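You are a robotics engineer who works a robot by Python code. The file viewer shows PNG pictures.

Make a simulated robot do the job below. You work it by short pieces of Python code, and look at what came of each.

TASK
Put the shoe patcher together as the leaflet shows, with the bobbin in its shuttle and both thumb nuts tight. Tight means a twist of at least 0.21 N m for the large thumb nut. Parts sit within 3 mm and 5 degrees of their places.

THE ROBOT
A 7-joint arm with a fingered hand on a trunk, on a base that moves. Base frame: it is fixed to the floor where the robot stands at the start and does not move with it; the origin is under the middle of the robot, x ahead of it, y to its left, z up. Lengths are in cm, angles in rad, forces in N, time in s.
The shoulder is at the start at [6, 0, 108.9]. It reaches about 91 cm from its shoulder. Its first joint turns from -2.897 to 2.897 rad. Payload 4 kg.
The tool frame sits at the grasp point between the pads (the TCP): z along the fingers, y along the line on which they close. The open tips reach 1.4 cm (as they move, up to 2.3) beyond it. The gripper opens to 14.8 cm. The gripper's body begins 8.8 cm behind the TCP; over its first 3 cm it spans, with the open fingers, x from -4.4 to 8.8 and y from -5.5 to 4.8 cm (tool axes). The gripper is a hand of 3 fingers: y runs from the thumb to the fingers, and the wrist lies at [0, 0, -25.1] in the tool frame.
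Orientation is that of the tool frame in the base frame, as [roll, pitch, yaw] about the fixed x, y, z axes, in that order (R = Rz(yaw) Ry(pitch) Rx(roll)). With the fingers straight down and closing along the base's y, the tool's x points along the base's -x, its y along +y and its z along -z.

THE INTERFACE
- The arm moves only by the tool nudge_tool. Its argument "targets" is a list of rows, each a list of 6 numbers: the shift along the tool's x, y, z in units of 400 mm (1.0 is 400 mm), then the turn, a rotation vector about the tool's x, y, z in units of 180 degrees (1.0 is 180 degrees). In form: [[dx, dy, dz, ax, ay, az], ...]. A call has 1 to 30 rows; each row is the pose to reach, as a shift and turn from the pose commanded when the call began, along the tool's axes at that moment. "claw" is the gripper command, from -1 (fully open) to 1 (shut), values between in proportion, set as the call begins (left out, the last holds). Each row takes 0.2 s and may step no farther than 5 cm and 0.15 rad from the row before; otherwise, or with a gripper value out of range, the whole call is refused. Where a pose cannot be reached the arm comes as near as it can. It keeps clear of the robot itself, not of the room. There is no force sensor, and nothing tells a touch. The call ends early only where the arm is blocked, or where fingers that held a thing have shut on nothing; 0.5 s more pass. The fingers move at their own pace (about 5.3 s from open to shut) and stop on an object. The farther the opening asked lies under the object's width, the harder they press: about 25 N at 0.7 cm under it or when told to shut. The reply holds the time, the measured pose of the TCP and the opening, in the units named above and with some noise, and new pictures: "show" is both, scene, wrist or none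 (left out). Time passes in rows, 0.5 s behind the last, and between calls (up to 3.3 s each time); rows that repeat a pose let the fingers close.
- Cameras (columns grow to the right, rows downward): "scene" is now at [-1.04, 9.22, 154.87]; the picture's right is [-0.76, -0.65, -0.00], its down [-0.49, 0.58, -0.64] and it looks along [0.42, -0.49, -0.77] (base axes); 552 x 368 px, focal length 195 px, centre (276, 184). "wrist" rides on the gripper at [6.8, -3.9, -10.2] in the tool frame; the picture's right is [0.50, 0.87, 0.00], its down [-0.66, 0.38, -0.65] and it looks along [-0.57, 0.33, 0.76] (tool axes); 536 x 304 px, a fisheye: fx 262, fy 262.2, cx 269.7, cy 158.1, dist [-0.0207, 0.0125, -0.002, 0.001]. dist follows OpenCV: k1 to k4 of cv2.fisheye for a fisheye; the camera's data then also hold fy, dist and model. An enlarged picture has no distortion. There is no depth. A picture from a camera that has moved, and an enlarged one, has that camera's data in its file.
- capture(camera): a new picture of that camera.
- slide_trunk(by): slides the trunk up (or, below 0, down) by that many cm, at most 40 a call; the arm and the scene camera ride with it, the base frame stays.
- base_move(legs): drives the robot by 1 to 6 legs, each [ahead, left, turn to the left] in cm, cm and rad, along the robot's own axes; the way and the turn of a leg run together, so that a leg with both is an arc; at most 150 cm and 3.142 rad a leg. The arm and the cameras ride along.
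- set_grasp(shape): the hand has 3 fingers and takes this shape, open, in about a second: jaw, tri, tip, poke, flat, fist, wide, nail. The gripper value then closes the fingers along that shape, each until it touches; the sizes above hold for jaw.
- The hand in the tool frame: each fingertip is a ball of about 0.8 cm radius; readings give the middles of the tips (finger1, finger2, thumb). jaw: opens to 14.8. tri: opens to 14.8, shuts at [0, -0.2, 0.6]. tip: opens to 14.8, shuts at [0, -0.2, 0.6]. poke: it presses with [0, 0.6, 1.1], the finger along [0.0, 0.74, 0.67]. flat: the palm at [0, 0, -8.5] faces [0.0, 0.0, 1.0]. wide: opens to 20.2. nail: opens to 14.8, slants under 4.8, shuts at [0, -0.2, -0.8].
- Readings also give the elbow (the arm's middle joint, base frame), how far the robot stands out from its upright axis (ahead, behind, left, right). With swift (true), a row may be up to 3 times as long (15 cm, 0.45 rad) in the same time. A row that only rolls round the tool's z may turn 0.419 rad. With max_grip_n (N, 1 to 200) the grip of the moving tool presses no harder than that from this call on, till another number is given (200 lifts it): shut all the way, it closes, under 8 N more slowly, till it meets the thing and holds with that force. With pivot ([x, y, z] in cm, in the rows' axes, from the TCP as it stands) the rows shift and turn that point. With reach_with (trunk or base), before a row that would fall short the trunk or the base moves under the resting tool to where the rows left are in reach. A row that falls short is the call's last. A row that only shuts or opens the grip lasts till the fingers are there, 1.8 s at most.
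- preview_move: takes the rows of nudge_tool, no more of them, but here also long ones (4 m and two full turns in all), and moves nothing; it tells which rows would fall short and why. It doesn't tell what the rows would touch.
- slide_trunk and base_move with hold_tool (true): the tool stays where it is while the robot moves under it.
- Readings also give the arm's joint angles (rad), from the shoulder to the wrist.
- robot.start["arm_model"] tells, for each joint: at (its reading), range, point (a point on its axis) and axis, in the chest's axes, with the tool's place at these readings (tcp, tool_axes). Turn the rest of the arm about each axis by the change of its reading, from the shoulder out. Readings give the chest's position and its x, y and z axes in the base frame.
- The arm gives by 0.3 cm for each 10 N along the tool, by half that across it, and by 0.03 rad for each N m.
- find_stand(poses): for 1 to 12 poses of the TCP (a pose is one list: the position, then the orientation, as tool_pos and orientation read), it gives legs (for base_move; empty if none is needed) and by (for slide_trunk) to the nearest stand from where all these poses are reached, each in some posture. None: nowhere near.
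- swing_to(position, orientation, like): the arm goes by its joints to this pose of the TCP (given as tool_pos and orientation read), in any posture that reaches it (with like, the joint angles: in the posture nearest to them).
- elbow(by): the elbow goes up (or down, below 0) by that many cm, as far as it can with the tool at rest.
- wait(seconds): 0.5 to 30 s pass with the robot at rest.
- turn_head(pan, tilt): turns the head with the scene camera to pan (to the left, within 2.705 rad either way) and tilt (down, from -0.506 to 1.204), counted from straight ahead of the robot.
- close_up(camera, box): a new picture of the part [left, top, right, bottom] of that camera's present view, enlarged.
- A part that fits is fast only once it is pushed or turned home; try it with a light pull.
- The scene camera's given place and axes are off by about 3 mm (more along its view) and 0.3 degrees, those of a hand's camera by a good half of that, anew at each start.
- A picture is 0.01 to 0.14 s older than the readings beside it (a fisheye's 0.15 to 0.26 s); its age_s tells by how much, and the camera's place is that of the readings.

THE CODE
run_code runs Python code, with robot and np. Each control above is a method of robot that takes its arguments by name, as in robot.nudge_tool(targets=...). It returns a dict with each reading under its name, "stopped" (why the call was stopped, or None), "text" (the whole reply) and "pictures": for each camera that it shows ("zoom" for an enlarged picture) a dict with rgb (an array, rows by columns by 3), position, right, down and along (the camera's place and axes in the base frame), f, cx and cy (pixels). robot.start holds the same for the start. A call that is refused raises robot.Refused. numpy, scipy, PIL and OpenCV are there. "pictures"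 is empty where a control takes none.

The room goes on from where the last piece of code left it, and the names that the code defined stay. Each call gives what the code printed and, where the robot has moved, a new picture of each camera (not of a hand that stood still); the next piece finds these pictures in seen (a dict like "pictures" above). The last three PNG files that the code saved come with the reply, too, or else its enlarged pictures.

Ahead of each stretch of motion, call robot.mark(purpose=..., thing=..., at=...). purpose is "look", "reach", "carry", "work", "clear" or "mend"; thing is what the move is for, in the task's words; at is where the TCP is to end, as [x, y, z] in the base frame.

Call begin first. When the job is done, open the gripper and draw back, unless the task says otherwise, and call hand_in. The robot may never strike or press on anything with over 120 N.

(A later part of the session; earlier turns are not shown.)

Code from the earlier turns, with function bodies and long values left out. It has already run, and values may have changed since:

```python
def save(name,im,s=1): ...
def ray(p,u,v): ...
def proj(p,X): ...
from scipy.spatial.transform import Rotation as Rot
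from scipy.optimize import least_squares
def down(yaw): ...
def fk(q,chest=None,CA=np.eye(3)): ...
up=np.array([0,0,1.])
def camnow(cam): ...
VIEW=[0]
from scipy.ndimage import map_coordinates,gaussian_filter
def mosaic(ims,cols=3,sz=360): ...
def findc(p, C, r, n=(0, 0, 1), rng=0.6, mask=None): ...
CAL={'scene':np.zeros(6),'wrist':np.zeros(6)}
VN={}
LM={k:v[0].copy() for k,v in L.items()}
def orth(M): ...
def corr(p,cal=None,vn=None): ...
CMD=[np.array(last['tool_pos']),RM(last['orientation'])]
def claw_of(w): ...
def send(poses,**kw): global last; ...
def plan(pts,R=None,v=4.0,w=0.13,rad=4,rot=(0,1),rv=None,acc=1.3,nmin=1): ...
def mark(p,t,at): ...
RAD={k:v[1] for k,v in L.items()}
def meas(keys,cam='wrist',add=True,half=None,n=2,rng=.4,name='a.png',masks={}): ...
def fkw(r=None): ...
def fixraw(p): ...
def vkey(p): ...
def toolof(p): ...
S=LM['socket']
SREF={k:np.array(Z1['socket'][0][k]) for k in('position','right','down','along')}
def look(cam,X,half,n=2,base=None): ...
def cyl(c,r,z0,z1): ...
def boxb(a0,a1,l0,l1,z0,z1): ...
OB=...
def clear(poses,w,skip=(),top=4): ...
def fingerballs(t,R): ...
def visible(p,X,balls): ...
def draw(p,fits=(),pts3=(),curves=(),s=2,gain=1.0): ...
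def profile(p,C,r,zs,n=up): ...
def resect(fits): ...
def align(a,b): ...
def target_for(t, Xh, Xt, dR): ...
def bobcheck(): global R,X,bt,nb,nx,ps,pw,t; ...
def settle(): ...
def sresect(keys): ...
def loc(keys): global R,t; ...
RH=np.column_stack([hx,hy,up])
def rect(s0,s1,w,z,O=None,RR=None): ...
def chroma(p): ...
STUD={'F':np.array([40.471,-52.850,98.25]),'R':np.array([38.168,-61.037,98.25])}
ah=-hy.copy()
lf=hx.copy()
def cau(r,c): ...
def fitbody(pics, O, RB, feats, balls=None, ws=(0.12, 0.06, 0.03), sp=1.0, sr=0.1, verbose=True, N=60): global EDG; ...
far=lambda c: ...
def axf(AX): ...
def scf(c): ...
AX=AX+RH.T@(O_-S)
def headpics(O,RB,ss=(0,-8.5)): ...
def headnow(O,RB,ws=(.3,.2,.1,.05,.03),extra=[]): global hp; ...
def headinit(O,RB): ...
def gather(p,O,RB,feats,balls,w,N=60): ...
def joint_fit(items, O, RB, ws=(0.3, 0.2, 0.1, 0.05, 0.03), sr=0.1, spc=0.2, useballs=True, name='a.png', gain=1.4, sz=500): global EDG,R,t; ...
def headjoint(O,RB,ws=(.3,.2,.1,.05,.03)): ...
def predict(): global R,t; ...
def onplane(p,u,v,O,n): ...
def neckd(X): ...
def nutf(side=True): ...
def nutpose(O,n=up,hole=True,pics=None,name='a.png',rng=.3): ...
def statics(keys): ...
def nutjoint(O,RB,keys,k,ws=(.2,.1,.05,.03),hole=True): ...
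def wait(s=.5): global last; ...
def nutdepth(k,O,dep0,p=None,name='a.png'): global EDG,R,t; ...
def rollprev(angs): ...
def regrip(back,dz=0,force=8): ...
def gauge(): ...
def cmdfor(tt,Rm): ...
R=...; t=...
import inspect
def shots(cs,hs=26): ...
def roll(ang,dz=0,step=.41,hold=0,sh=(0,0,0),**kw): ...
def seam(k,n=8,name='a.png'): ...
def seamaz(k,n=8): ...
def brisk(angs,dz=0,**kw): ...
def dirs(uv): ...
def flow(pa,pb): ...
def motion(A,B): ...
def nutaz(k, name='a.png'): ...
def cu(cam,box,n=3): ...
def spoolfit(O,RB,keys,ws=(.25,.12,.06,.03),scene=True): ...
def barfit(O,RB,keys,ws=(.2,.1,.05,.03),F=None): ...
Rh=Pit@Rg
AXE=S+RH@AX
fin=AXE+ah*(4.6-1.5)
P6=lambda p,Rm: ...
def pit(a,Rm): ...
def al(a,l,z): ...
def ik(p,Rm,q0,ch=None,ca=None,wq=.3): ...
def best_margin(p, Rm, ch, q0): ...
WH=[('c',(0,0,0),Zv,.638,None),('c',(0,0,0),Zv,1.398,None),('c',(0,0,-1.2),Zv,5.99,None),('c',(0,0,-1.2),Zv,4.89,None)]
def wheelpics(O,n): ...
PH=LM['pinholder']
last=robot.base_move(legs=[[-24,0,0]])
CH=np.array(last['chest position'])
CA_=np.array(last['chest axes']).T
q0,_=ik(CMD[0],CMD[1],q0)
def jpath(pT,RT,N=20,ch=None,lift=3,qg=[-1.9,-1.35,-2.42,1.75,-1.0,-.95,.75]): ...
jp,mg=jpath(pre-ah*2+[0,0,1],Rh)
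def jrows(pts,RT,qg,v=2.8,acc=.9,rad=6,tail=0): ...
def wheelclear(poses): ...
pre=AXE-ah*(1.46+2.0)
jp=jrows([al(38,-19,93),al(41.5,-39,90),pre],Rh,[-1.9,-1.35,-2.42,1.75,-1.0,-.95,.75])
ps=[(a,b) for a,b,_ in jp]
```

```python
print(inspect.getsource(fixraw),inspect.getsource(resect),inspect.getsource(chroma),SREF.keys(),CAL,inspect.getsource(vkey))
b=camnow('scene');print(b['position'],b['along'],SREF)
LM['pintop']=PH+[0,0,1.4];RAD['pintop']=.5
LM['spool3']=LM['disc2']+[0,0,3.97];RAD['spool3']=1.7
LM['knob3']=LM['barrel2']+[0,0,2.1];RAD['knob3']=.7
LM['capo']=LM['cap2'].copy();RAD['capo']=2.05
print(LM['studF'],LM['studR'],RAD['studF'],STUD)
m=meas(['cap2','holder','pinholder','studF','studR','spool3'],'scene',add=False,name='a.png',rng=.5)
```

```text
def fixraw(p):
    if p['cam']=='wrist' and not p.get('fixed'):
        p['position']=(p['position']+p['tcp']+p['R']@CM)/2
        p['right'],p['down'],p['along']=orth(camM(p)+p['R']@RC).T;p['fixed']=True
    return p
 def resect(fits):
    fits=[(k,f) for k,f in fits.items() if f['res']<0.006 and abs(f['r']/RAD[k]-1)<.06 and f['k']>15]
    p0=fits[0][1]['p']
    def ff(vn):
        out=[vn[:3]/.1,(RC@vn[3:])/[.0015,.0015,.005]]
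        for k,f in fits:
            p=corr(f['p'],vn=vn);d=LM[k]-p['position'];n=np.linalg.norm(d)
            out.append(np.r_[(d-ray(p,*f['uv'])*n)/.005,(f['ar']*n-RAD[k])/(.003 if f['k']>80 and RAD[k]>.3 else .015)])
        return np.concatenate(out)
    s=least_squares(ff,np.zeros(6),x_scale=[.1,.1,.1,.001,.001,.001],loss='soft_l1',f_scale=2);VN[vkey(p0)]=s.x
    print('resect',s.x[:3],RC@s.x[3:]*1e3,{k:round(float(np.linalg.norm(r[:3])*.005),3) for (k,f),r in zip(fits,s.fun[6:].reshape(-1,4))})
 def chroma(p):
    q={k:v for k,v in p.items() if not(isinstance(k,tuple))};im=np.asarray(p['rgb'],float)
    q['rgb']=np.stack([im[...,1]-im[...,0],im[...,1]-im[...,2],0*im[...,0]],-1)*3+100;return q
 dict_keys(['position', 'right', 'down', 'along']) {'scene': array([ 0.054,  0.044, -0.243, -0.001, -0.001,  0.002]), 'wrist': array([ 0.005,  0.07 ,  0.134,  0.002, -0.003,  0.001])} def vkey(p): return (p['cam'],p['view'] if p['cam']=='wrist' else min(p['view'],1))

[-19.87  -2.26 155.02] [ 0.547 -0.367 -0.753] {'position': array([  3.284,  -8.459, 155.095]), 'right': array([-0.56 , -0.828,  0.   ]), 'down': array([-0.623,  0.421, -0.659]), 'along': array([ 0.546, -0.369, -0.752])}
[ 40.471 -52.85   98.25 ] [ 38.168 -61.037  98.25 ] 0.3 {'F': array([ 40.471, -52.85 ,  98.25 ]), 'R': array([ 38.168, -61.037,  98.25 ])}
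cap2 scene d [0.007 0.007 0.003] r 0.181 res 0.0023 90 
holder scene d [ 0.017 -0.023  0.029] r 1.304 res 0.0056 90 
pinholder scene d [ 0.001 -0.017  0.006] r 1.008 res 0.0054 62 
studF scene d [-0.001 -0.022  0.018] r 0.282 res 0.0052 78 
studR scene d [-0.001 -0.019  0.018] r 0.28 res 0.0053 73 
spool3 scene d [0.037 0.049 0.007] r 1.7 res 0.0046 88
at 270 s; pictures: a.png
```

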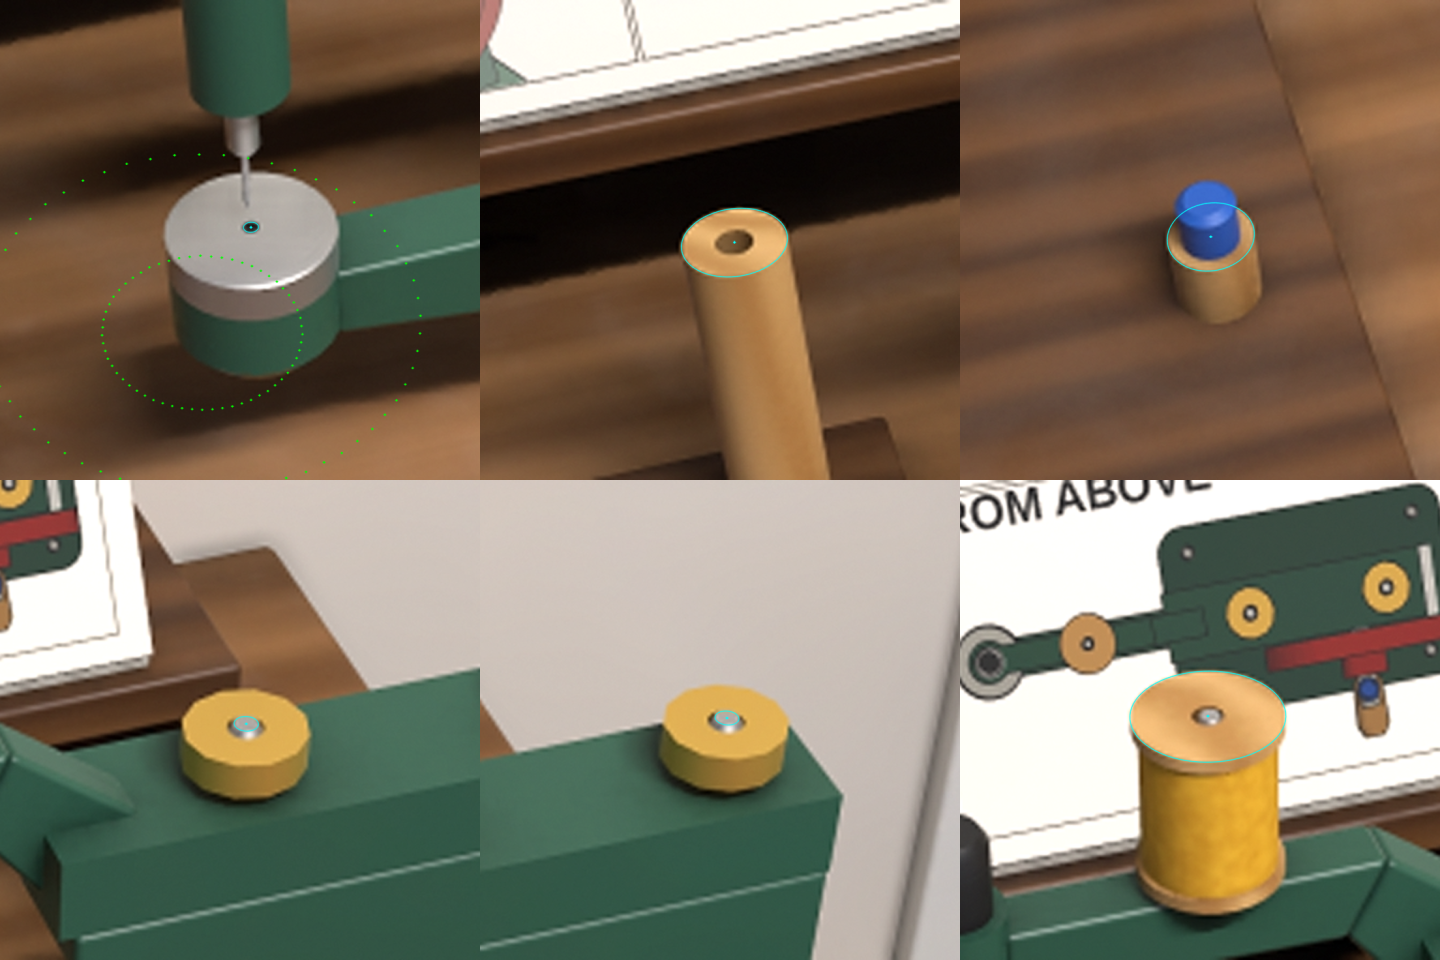

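```python
p0=m['cap2']['p']['raw'];SREF.update({k:np.array(p0[k],float).copy() for k in('position','right','down','along')})
def sres(keys=('cap2','holder','studF','studR')):
    b=camnow('scene');ds=[];Ms=[]
    for k in keys:
        p=corr(look('scene',LM[k],3,3,b));f=findc(p,LM[k],RAD[k],up,rng=.3)
        if f['res']<.008 and f['k']>55 and abs(f['r']-RAD[k])<.03:
            d=ray(p,*f['uv']);Ms.append(np.eye(3)-np.outer(d,d));ds.append(LM[k]-f['C'])
        else: print('scene: no',k)
    if not ds: return
    A=np.vstack(Ms+[np.diag([.1,.1,.05])]);y=np.r_[np.concatenate(ds),0,0,0];x=np.linalg.lstsq(A,y,rcond=None)[0]
    SREF['position']=SREF['position']+x;print('scene shift',x,'res',np.abs(A@x-y)[:-3].max().round(3))
sres(('cap2','holder','studF','studR','pinholder'))
src=inspect.getsource(joint_fit).replace('[.0008,.0008,.003]','CPRI');CPRI=np.array([.003,.003,.003]);exec(src)
AXR=[('c',AX-[0,4.6,0],(0,1,0),.6,.3),('s',AX-[0,4.4,0],AX-[0,2.2,0],.597)]
def wheelfit(O,RB,keys,ws=(.3,.15,.08,.04,.03),ax=AXR):
    n=RB[:,2];a,b=wheelpics(O,n);c=chroma(corr(look('scene',O-1.2*n,7,4)));d=corr(look('scene',O,3,4))
    it=[(a,WH[:2],True),(b,WH[2:],True),(corr(look('scene',O-1.2*n,7,4)),WH[2:],True),(d,WH[:2],True)]
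    if ax: it.append((corr(look('wrist',S+RH@(AX-[0,3.6,0]),1.5,4)),ax,False))
    O,RB=joint_fit(it+statics(keys),O,RB,ws,sz=450,gain=1.8)
    n=RB[:,2];print('inner face centre - axle end (hx,hy,z)',RH.T@(O-2.6*n-AXE),'axis',RH.T@n,'in tool',R.T@(O-t),R.T@n);return O,RB
VN['wrist',VIEW[0]]=np.zeros(6);t,R=toolof(corr(look('wrist',AXE,3,1)))
OW,RW=wheelfit(t+R@[.13,-.13,-1.13],R@np.diag([1,-1,-1.]),['s1','s2'])
```

```text
scene shift [ 0.017  0.002 -0.037] res 0.022
joint d [ 0.135 -0.368 -0.022] rot [-0.025  0.008  0.001] cam [0.139 0.032 0.298] [ 1.207  1.086 -1.816] sd [0.002 0.003 0.003 0.096 0.027 0.   ] 
  n [120, 110, 82, 120, 49, 33, 33] med [0.33, 0.56, 0.58, 0.58, 0.63, 0.9, 0.49] true-cmd [ 0.227  0.065 -0.026]
inner face centre - axle end (hx,hy,z) [ 0.239  1.776 -0.026] axis [-0.004  1.     0.   ] in tool [ 0.056 -0.095 -1.117] [ 0.001  0.    -1.   ]
at 270 s; pictures: a.png
```

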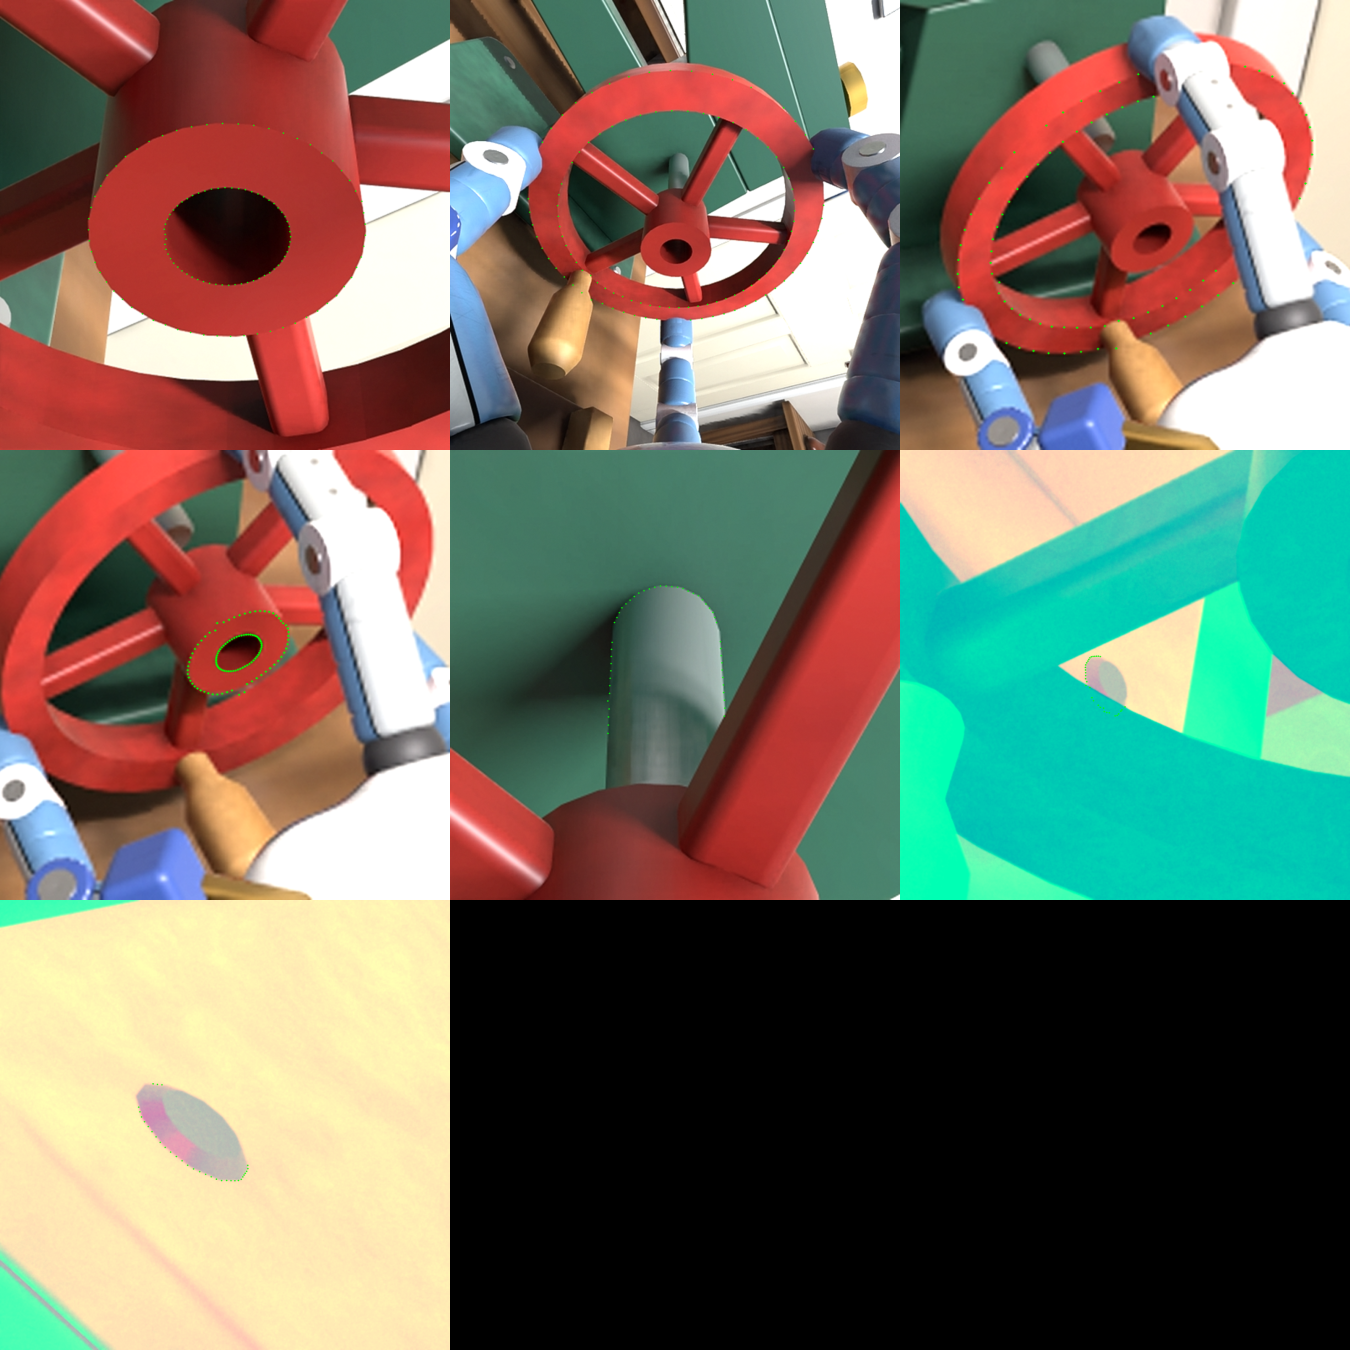

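```python
e=RH.T@(OW-2.6*RW[:,2]-AXE);c0=CMD[0]-RH@[e[0],0,e[2]];e0=fkw()[0]-CMD[0];dprev=t-CMD[0];Otool=R.T@(OW-t)
send([(c0+ah*s,CMD[1]) for s in(.4,1.,1.5,1.85,2.2,2.7,3.1,3.1)]);print(RH.T@(fkw()[0]-CMD[0]-e0))
predict()
OW,RW=wheelfit(t+R@Otool,RW,['s2'],ax=[AXR[0],('s',AX-[0,4.4,0],AX-[0,3.7,0],.597)])
```

```text
t 271.5 stop None tcp [ 32.18 -56.96  87.07] err [ 0.248  0.495 -0.109] rot [ 0.    -0.002  0.002] w 11.28 
  q [-1.885, -1.436, -2.389, 1.709, -1.023, -0.892, 0.719] elbow [-14.14, -49.06, 110.72] tips [[5.48, 3.01, 0.65], [-5.62, 3.22, 0.62], [0.04, -6.53, 0.69]] chest z 108.78
[ 0.113  0.067 -0.091]
joint d [-0.142  0.155  0.067] rot [-0.002  0.002  0.   ] cam [0.176 0.073 0.06 ] [ 2.671 -1.3   -6.969] sd [0.004 0.004 0.004 0.092 0.026 0.001] 
  n [120, 110, 83, 119, 28, 40] med [0.35, 0.61, 0.75, 0.51, 1.36, 0.48] true-cmd [0.089 0.209 0.032]
inner face centre - axle end (hx,hy,z) [ 0.113 -1.146  0.063] axis [-0.004  1.     0.001] in tool [ 0.068 -0.101 -1.123] [ 0.001  0.    -1.   ]
at 271 s; pictures: scene, wrist, a.png
```

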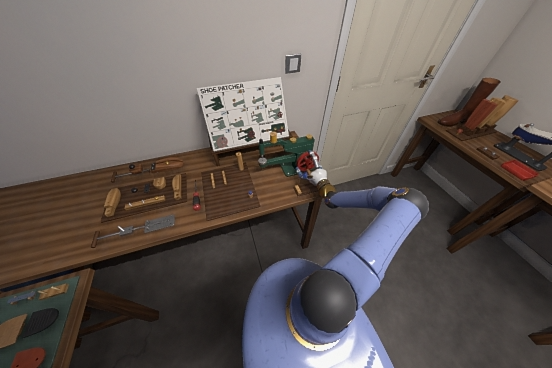

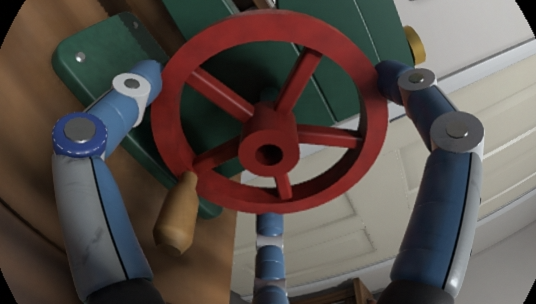

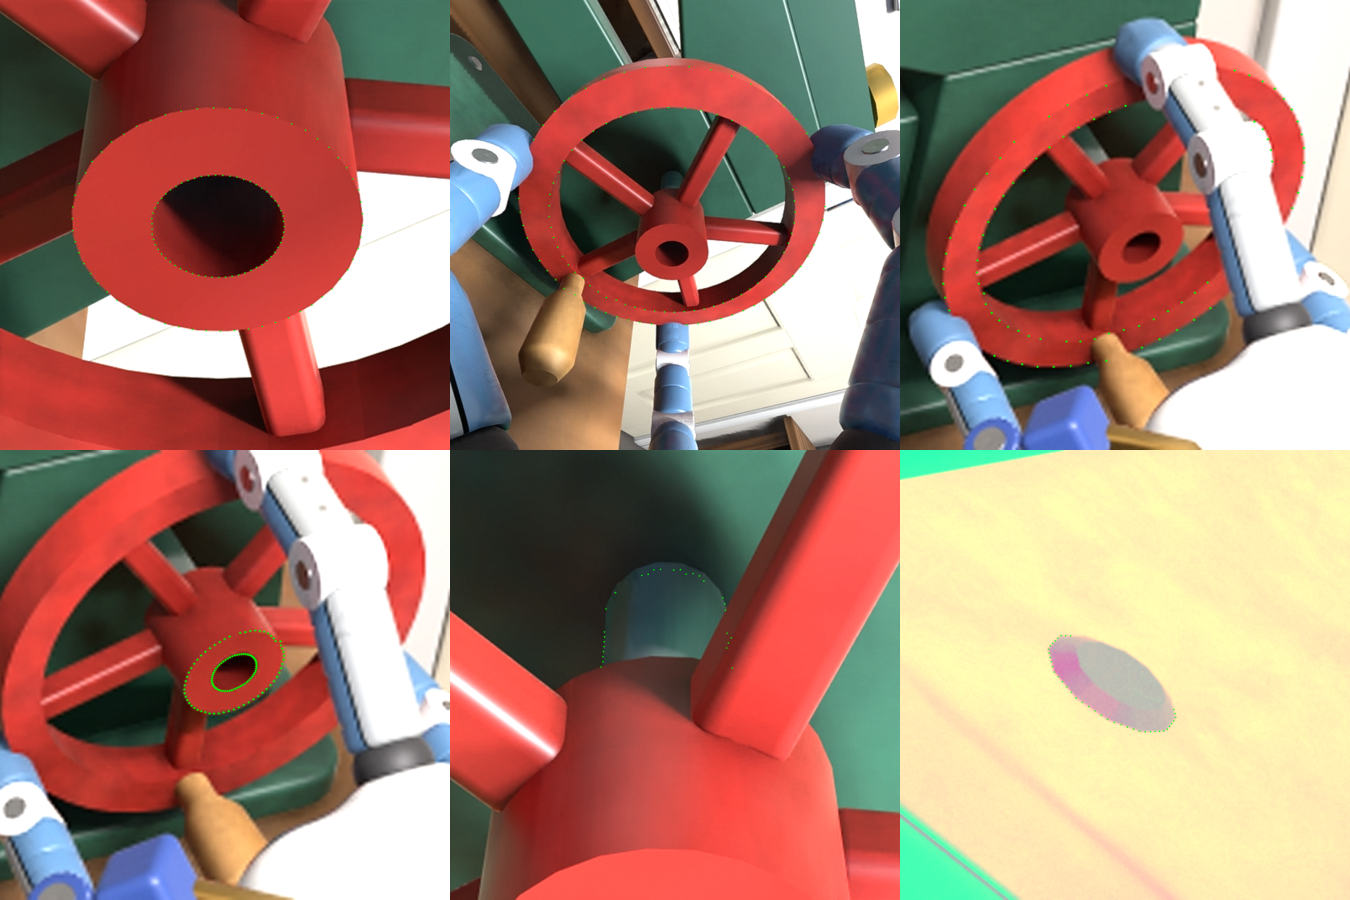

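```python
c0=CMD[0].copy();ps=[(c0+ah*s-lf*.03,CMD[1]) for s in(.4,1.1,1.9,2.6,3.1,3.45,3.6,3.6)]
tx=send(ps,preview=True);print(tx);assert 'every row' in tx
send(ps);print(RH.T@(fkw()[0]-CMD[0]-e0))
predict();sres()
AXT=[('c',AX,(0,1,0),.47,None),('s',AX-[0,1.7,0],AX-[0,.4,0],.597)]
WH0=list(WH);WH[0]=WH[1]
OW,RW=wheelfit(t+R@Otool,RW,['s2'],ax=None)
p=corr(look('wrist',AXE+ah*1,2.2,4));q=corr(look('scene',AXE+ah*1,3,4));save('b.png',mosaic([draw(p,gain=1.7),draw(q,gain=1.7)],2,650))
```

```text
every row is in reach
fingertips at the last pose, as now bent (base frame): [[36.2, -58.1, 93.4], [34.7, -63.5, 83.9], [37.8, -52.7, 83.9]]
t 273.1 stop None tcp [ 35.49 -57.95  87.03] err [ 0.101  0.508 -0.149] rot [0.004 0.001 0.004] w 11.24 
  q [-1.962, -1.452, -2.37, 1.597, -0.998, -0.843, 0.754] elbow [-11.83, -48.64, 109.81] tips [[5.48, 3.01, 0.65], [-5.62, 3.22, 0.62], [0.04, -6.53, 0.69]] chest z 108.53
[-0.01   0.169  0.027]
scene shift [-0.043 -0.029 -0.343] res 0.019
joint d [-0.309  0.217  0.053] rot [ 0.013 -0.004 -0.002] cam [0.118 0.102 0.072] [-2.49   0.211 -5.206] sd [0.012 0.012 0.014 0.091 0.025 0.001] 
  n [116, 110, 88, 108, 40] med [0.32, 0.65, 0.54, 0.33, 0.43] true-cmd [-0.051  0.252  0.018]
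inner face centre - axle end (hx,hy,z) [ 0.091 -4.567  0.054] axis [-0.002  1.     0.001] in tool [ 0.076 -0.105 -1.155] [ 0.001  0.001 -1.   ]
at 273 s; pictures: scene, wrist, a.png, b.png
```

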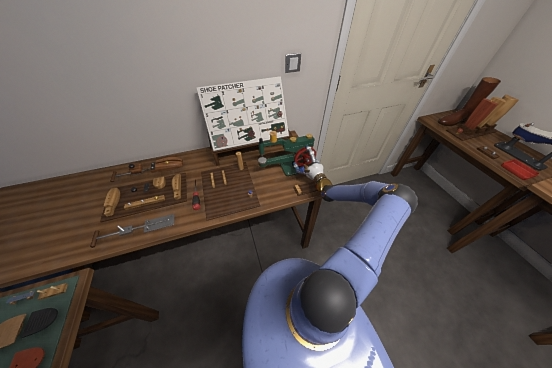

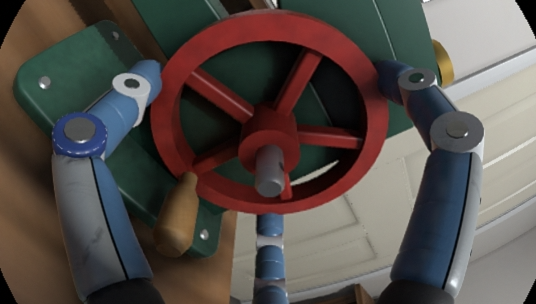

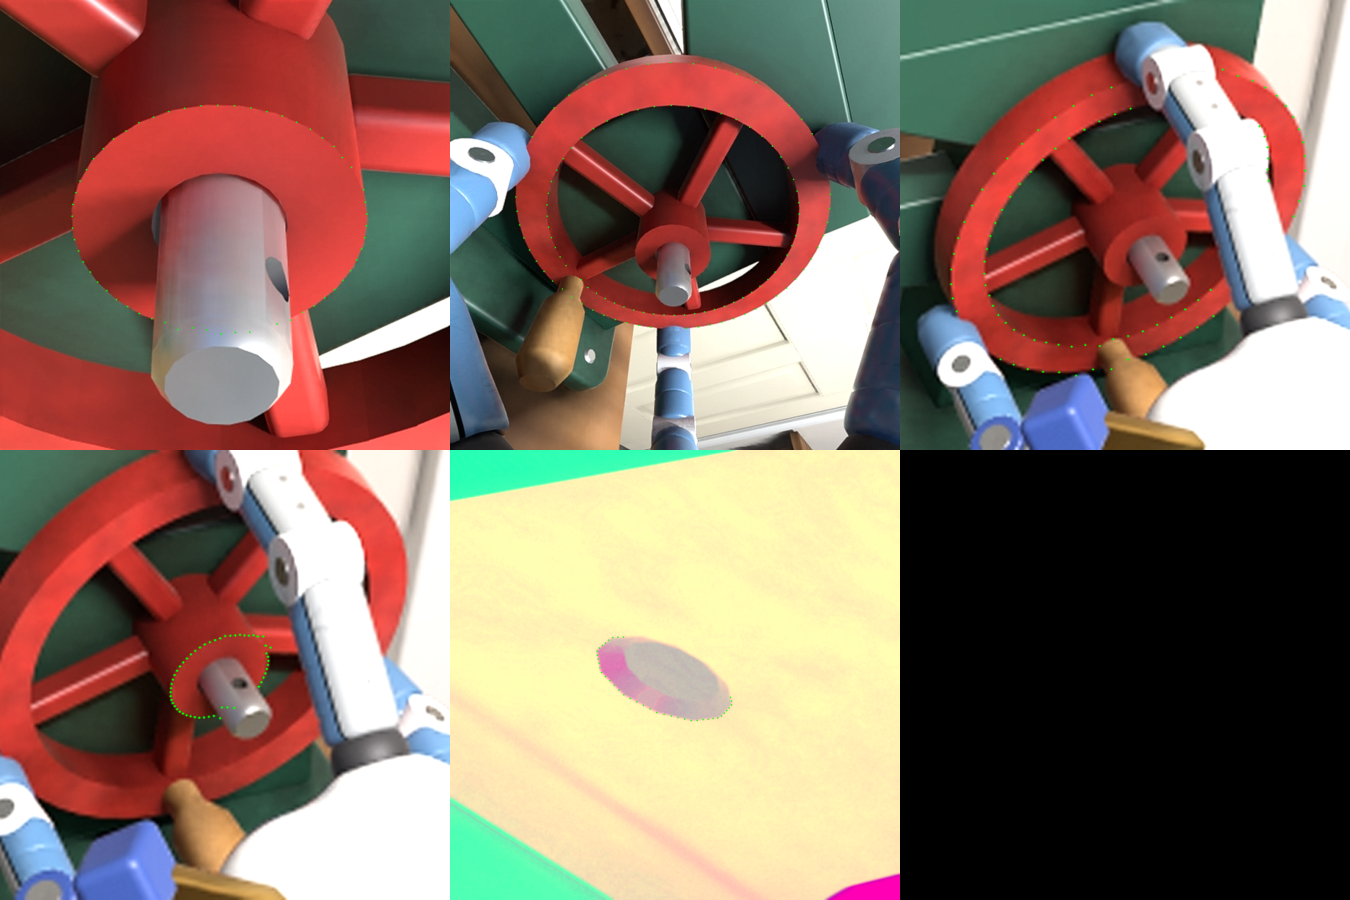

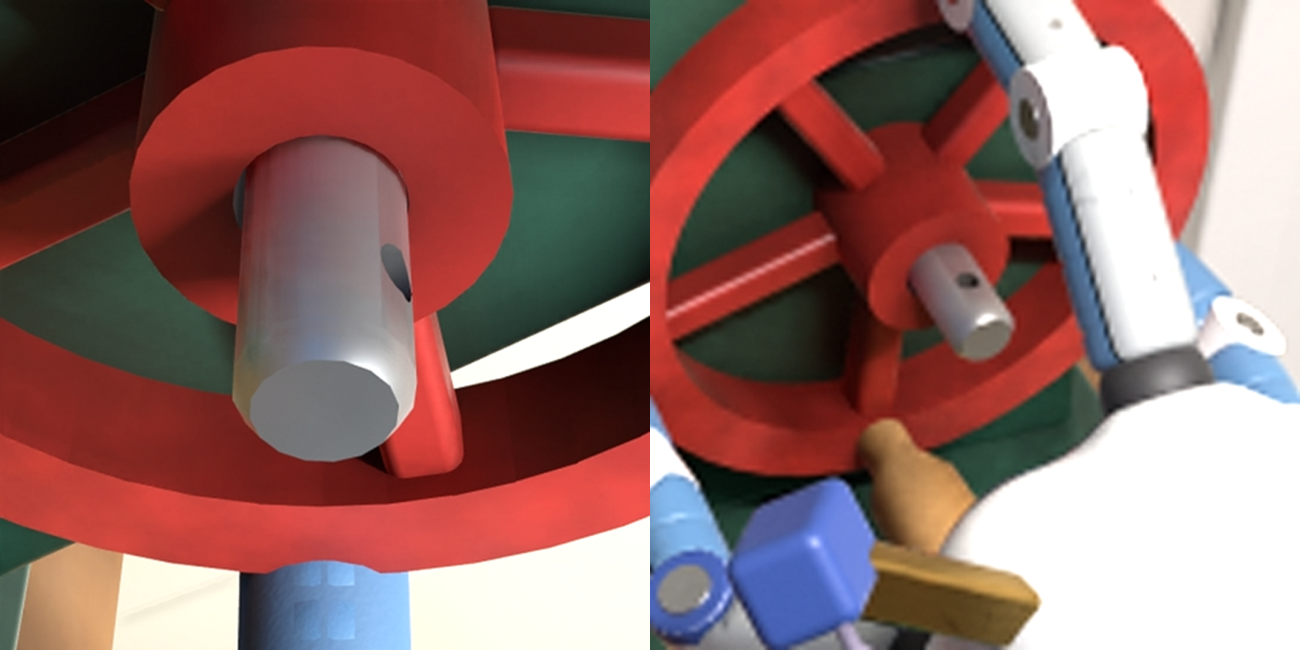

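```python
p=corr(look('wrist',AXE+ah*1,1.7,5));PAX=p
it=[(p,WH[1:2],True),(corr(look('wrist',OW+1.2*ah,7.2,3)),WH[2:],True),(p,AXT,False)]+statics(['s1','s2'])
OW,RW=joint_fit(it,OW,RW,(.15,.08,.04,.03),gain=1.8,sz=600);print('hub face - axle end',RH.T@(OW-AXE))
f=findc(p,AXE,.47,-ah,rng=.05);print(RH.T@(f['C']-AXE),f['r'])
def holecurve(y,r,x=0,N=60):
    a=np.linspace(0,2*np.pi,N,endpoint=False);xx=x+r*np.cos(a);return AXE+np.c_[xx,y+r*np.sin(a),np.sqrt(.597**2-xx**2)]@RH.T
im=gaussian_filter(np.asarray(p['rgb'],float).mean(2),1);smp=lambda X:map_coordinates(im,proj(p,X).T[::-1],order=1)
best=max(((smp(holecurve(y,r+.015))-smp(holecurve(y,r-.015)))[np.cos(np.linspace(0,2*np.pi,60,endpoint=False))>-.3].mean(),y,r) for y in np.arange(-1.3,-.8,.01) for r in np.arange(.18,.32,.005));print(best)
q=corr(look('scene',AXE+ah*1,2,6));im2=gaussian_filter(np.asarray(q['rgb'],float).mean(2),1);s2_=lambda X:map_coordinates(im2,proj(q,X).T[::-1],order=1)
print(max(((s2_(holecurve(y,best[2]+.04,x))-s2_(holecurve(y,best[2]-.04,x))).mean(),x,y) for y in np.arange(-1.3,-.8,.01) for x in np.arange(-.2,.2,.01)))
EDG={id(p):proj(p,holecurve(*best[1:])),id(q):proj(q,holecurve(*best[1:]))};save('b.png',mosaic([draw(p,gain=1.7),draw(q,gain=1.7)],2,650))
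```

```text
joint d [-0.107  0.13   0.019] rot [ 0.045 -0.008  0.001] cam [0.135 0.128 0.144] [-0.109 -0.161 -0.715] sd [0.045 0.057 0.025 0.03  0.008 0.001] 
  n [46, 70, 76, 40, 40] med [0.49, 0.54, 0.52, 0.34, 0.4] true-cmd [-0.017  0.211 -0.046]
hub face - axle end [ 0.182 -1.829  0.074]
[ 0.     0.    -0.001] 0.4762524886003243
(np.float64(18.22330637831045), np.float64(-0.9999999999999998), np.float64(0.22000000000000003))
(np.float64(20.949184857030993), np.float64(1.6653345369377348e-16), np.float64(-1.0099999999999998))
at 273 s; pictures: a.png, b.png
```

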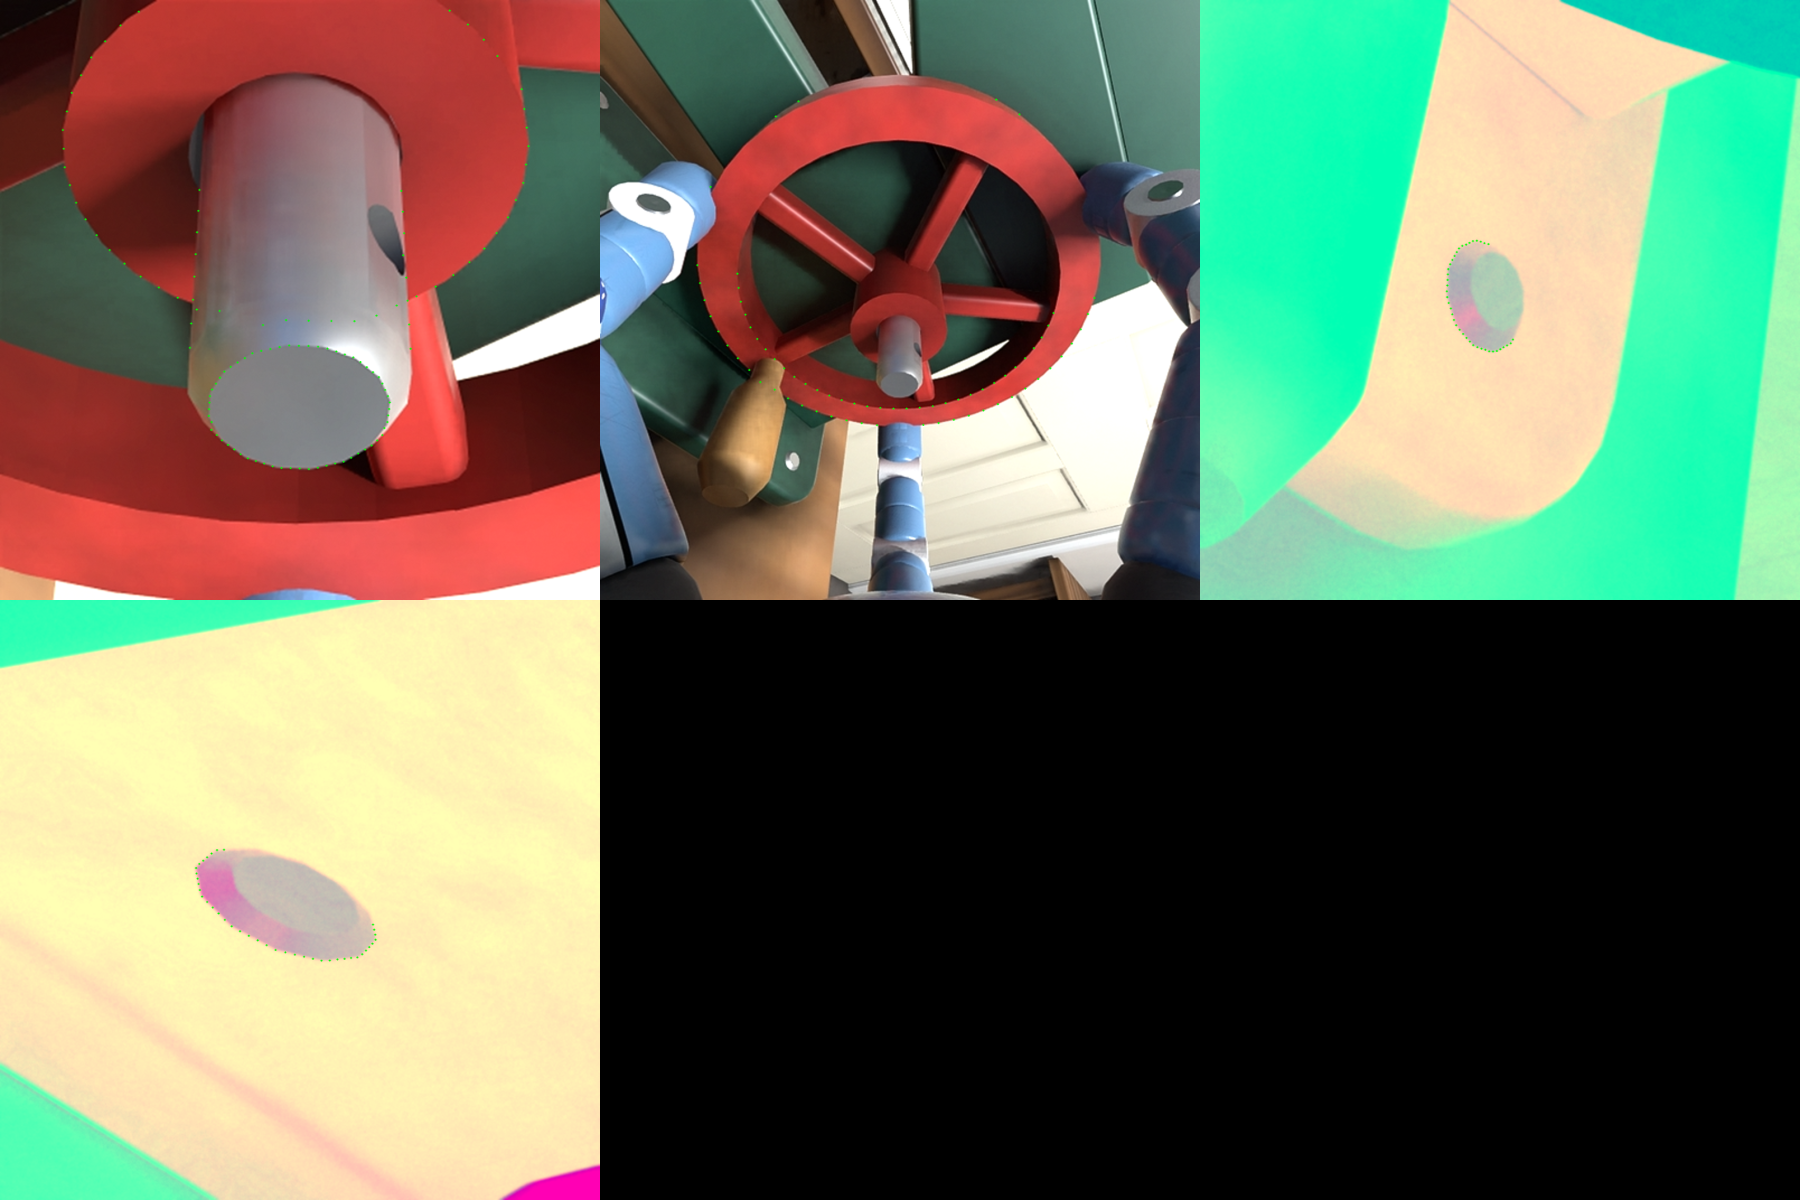

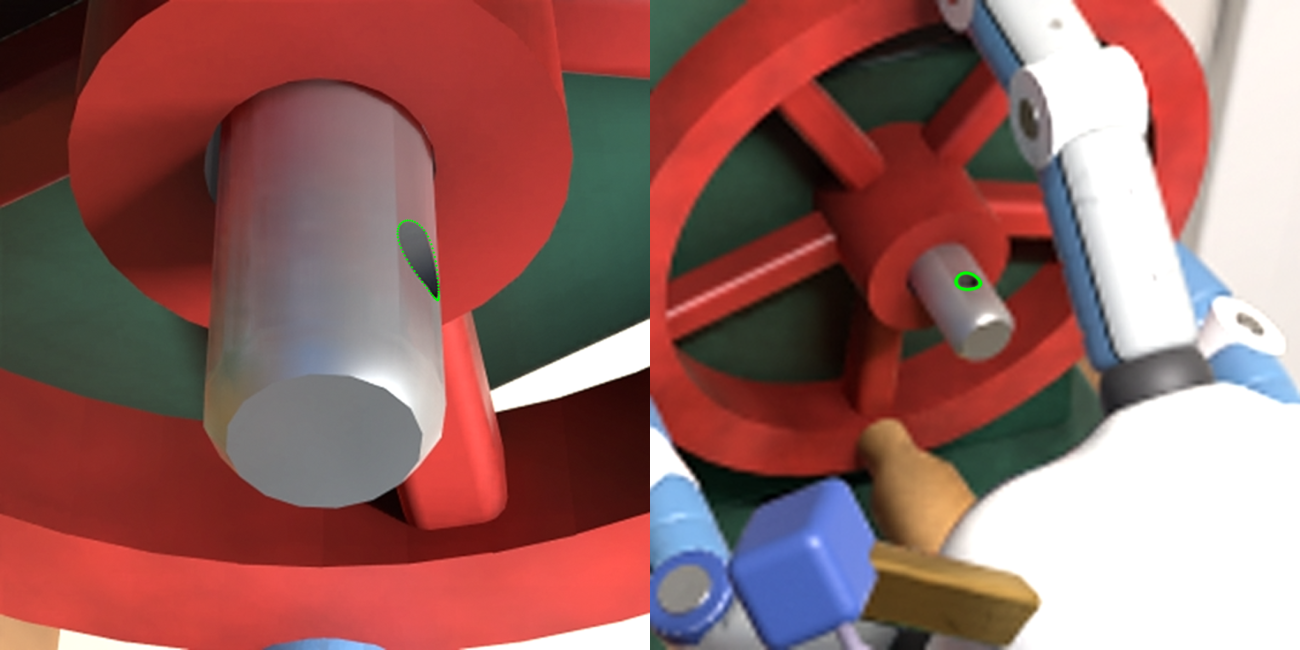

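```python
WH=WH0;HOLE=AXE+ah*1.0+[0,0,.6];WC=AXE+ah*2.0
def ring(r0,r1,y0,y1):
    def d(X):
        Y=(X-WC)@RH;rr=np.hypot(Y[:,0],Y[:,2]);a=np.maximum(r0-rr,rr-r1);b=np.maximum(y0-Y[:,1],Y[:,1]-y1)
        return np.hypot(np.maximum(a,0),np.maximum(b,0))+np.minimum(np.maximum(a,b),0)
    return d
OB['rim']=ring(4.9,6,-2.6,-1.2);OB['spokes']=ring(-1,5,-2.3,-1.5);OB['hub']=ring(-1,1.4,-2.6,0);OB['axle']=ring(-1,.6,0,2)
OB['crank']=boxb(WC@ah-3.7,WC@ah+1.2,WC@lf-1,WC@lf+1,80.9,82.8)
OB['pinh']=cyl(PH,1.0,78,PH[2]);OB['pin']=cyl(PH,.7,PH[2],PH[2]+1.4)
Rp=pit(20,down(np.radians(14.3)));E1=np.array([np.cos(np.pi/6),.5,0]);print(RH.T@Rp@E1)
PINCH=-E1*.82+[0,0,.58]
gP=PH+[0,0,.8]-Rp@PINCH;iP=HOLE+[0,0,.8]-Rp@PINCH
print('grasp',clear([(gP,Rp)],1.5,top=4),clear([(gP+[0,0,z],Rp) for z in(0,1,2)],3.0,top=4))
print('insert',clear([(iP+[0,0,z],Rp) for z in(0,1,2,3,4)],1.5,top=7),clear([(iP+[0,0,z],Rp) for z in(0,1,2)],2.8,top=5))
CH=np.array(last['chest position']);CA_=np.array(last['chest axes']).T
for p_ in(gP,iP): print(best_margin(p_,Rp,CH,np.array([-2.4,-1,-2,1.7,-1.2,.8,-1])))
```

```text
[ 0.     0.94  -0.342]
grasp [('pin', (-0.2, 'th', 0)), ('pinh', (0.01, 'th', 0)), ('table', (1.2, 'f1', 0)), ('socket', (10.3, 'th', 0))] [('pin', (0.47, 'f2', 0)), ('pinh', (0.51, 'th', 0)), ('table', (0.95, 'f1', 0)), ('socket', (10.01, 'th', 0))]
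insert [('hub', (0.36, 'f2', 0)), ('axle', (0.37, 'f1', 0)), ('rim', (0.74, 'f2', 1)), ('spokes', (1.04, 'f2', 0)), ('top', (2.15, 'f2', 1)), ('col', (2.25, 'f2', 0)), ('nutR', (3.01, 'th', 4))] [('hub', (0.43, 'f2', 0)), ('rim', (0.44, 'f2', 1)), ('spokes', (0.74, 'f2', 0)), ('axle', (0.97, 'th', 0)), ('top', (1.85, 'f2', 2))]
(array([-2.503, -1.115, -2.071,  1.853, -1.597,  0.851, -0.855]), np.float64(0.0015134758981544011), np.float64(0.35115243954088093))
(array([-2.16 , -1.152, -2.126,  1.22 , -0.969,  0.904, -2.06 ]), np.float64(0.001726708791815892), np.float64(0.3144980493385061))
at 273 s; pictures: none, as the robot has not moved
```

```python
Rp=pit(22,down(np.radians(14.3)));gP=PH+[0,0,.8]-Rp@PINCH;iP=HOLE+[0,0,.8]-Rp@PINCH
sv=[CMD[0].copy(),CMD[1].copy()]
back=[(sv[0]-ah*s,sv[1]) for s in(.6,1.8,3.2)]
OFF=np.array([0.1,.25,0])   # landmark frame minus command, since the base moved
CMD[0]=back[-1][0]
jp=jrows([CMD[0]-ah*5+[0,0,1.5],al(37,-28,92),gP-OFF+[0,0,6.5],gP-OFF+[0,0,2.2]],Rp,[-2.5,-1.1,-2.07,1.85,-1.5,.85,-.85],v=2.2,acc=.9,rad=4)
CMD[0]=sv[0];ps=[(a,b) for a,b,_ in jp]
for p_,R_,q in jp[::2]: print(np.round([p_@ah,p_@lf,p_[2]],1),np.round([R_[:,2]@ah,R_[:,2]@lf,R_[2,2]],2),np.round(q,2))
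print(len(ps),[round(Rot.from_matrix(b[1]@a[1].T).magnitude(),3) for a,b in zip([CMD]+ps[:-1],ps)]);print(clear(ps,np.maximum(3,13.3-.5*np.arange(len(ps))),top=6),clear(ps,np.maximum(3,12.3-.6*np.arange(len(ps))),top=4))
print(send(back[-1:]+ps+[(gP-OFF,Rp)],preview=True))
```

```text
[ 46.1 -46.7  87.4] [ 1.    0.01 -0.02] [-1.87 -1.4  -2.39  1.72 -1.03 -0.86  0.71]
[ 42.7 -45.9  88.5] [ 0.98  0.09 -0.15] [-1.77 -1.28 -2.36  1.86 -1.08 -0.7   0.57]
[ 40.6 -42.4  89.5] [ 0.94  0.19 -0.3 ] [-1.73 -1.16 -2.31  1.97 -1.14 -0.52  0.4 ]
[ 39.5 -38.2  90.2] [ 0.86  0.27 -0.43] [-1.74 -1.06 -2.24  2.03 -1.21 -0.33  0.23]
[ 38.5 -34.   90.9] [ 0.76  0.31 -0.56] [-1.77 -0.96 -2.16  2.08 -1.27 -0.15  0.07]
[ 37.6 -29.7  91.6] [ 0.66  0.31 -0.68] [-1.83 -0.88 -2.09  2.12 -1.33  0.04 -0.1 ]
[ 37.6 -25.4  91.3] [ 0.57  0.26 -0.78] [-1.95 -0.84 -2.04  2.11 -1.39  0.22 -0.27]
[ 38.4 -21.2  90.3] [ 0.5   0.21 -0.84] [-2.1  -0.87 -2.02  2.07 -1.46  0.41 -0.43]
[ 39.2 -17.   89.1] [ 0.46  0.14 -0.88] [-2.26 -0.92 -2.    2.01 -1.52  0.59 -0.6 ]
[ 39.7 -14.3  86. ] [ 0.4   0.05 -0.91] [-2.42 -1.02 -2.02  1.93 -1.58  0.78 -0.77]
[ 39.8 -14.2  84.2] [ 0.37  0.   -0.93] [-2.47 -1.07 -2.04  1.89 -1.61  0.85 -0.84]
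21 [0.04, 0.101, 0.152, 0.16, 0.17, 0.177, 0.182, 0.188, 0.193, 0.198, 0.202, 0.2, 0.193, 0.182, 0.174, 0.167, 0.159, 0.145, 0.134, 0.081, 0.027]
[('pin', (1.27, 'f2', 20)), ('rest', (1.86, 'th', 0)), ('pinh', (1.89, 'f1', 20)), ('rim', (2.6, 'f1', 0)), ('table', (2.99, 'f1', 20)), ('plate', (3.23, 'th', 0))] [('pin', (1.17, 'f2', 20)), ('pinh', (1.82, 'f1', 20)), ('rest', (1.94, 'th', 0)), ('rim', (2.4, 'f1', 0))]
every row is in reach
fingertips at the last pose, as now bent (base frame): [[29.1, -22.5, 79.0], [39.2, -19.4, 82.6], [36.2, -30.2, 82.5]]
at 273 s; pictures: scene, wrist
```

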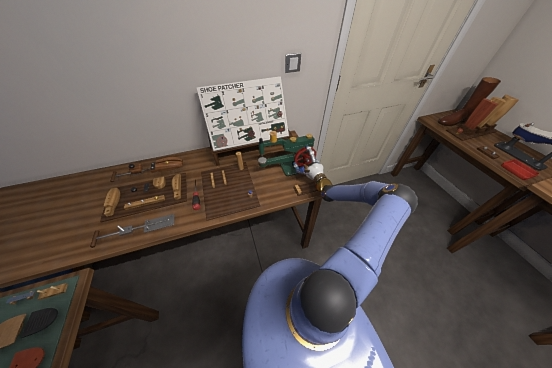

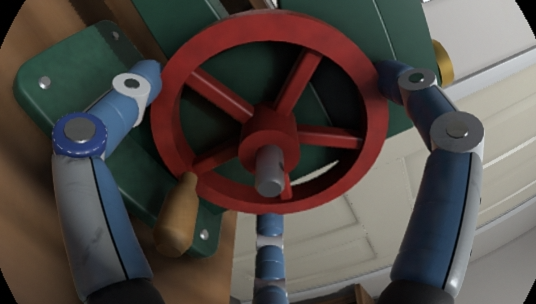

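```python
CMD[0]=back[-1][0]
jp=jrows([CMD[0]-ah*5+[0,0,1.5],al(37,-28,92),gP-OFF+[0,0,6.5],gP-OFF+[0,0,2.2]],Rp,[-2.5,-1.1,-2.07,1.85,-1.5,.85,-.85],v=1.6,acc=.9,rad=4)
CMD[0]=sv[0];ps=[(a,b) for a,b,_ in jp];mx=max(Rot.from_matrix(b[1]@a[1].T).magnitude() for a,b in zip([CMD]+ps[:-1],ps));print(len(ps),mx);assert len(ps)<30 and mx<.15
mark('clear','hand wheel',back[-1][0])
send([(CMD[0],CMD[1])],claw=claw_of(13.3));assert last['width']>12.7
send(back)
mark('reach','lock pin',gP)
send(ps+ps[-1:])
m=loc(['pinholder','pintop','holder']);print('pin in tool',R.T@(PH+[0,0,.8]-t),'pinch - pin',RH.T@(t+R@PINCH-PH-[0,0,.8]))
save('a.png',mosaic([draw(corr(look('wrist',PH+[0,0,1],4,2)),gain=1.4),draw(corr(look('scene',PH+[0,0,2],6,2)),gain=1.4),draw(corr(look('scene',AXE,8,2)),gain=1.4)],3,520))
```

```text
28 0.14313017971023884
t 274.6 stop None tcp [ 35.57 -57.83  87.17] err [ 0.181  0.628 -0.009] rot [-0.    -0.003  0.   ] w 13.41 
  q [-1.963, -1.454, -2.368, 1.592, -1.0, -0.843, 0.756] elbow [-11.57, -48.96, 109.65] tips [[6.44, 3.76, 0.58], [-6.52, 3.85, 0.59], [0.02, -7.44, 0.59]] chest z 108.53
t 275.7 stop None tcp [ 32.64 -57.15  87.27] err [0.331 0.442 0.091] rot [ 0.002 -0.003  0.003] w 13.35 
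  q [-1.902, -1.436, -2.395, 1.689, -1.018, -0.892, 0.73] elbow [-13.69, -48.76, 110.81] tips [[6.34, 3.65, 0.67], [-6.52, 3.85, 0.59], [0.02, -7.44, 0.59]] chest z 108.96
t 281.6 stop None tcp [ 34.57 -23.86  84.11] err [ 0.14   0.556 -0.067] rot [-0.002  0.002  0.001] w 13.35 
  q [-2.52, -1.018, -2.114, 1.89, -1.569, 0.78, -0.82] elbow [2.73, -36.55, 125.06] tips [[6.34, 3.65, 0.67], [-6.52, 3.85, 0.59], [0.02, -7.44, 0.59]] chest z 108.85
resect [-0.114  0.107 -0.244] [-0.365 -0.613  4.929] {'pinholder': 0.007, 'pintop': 0.006}
true [ 34.574 -24.062  84.402] true-cmd [0.144 0.354 0.226] [ 0.002  0.    -0.003]
pin in tool [ 0.143 -0.049  2.824] pinch - pin [ 0.11  -0.014  2.425]
at 282 s; pictures: scene, wrist, a.png
```

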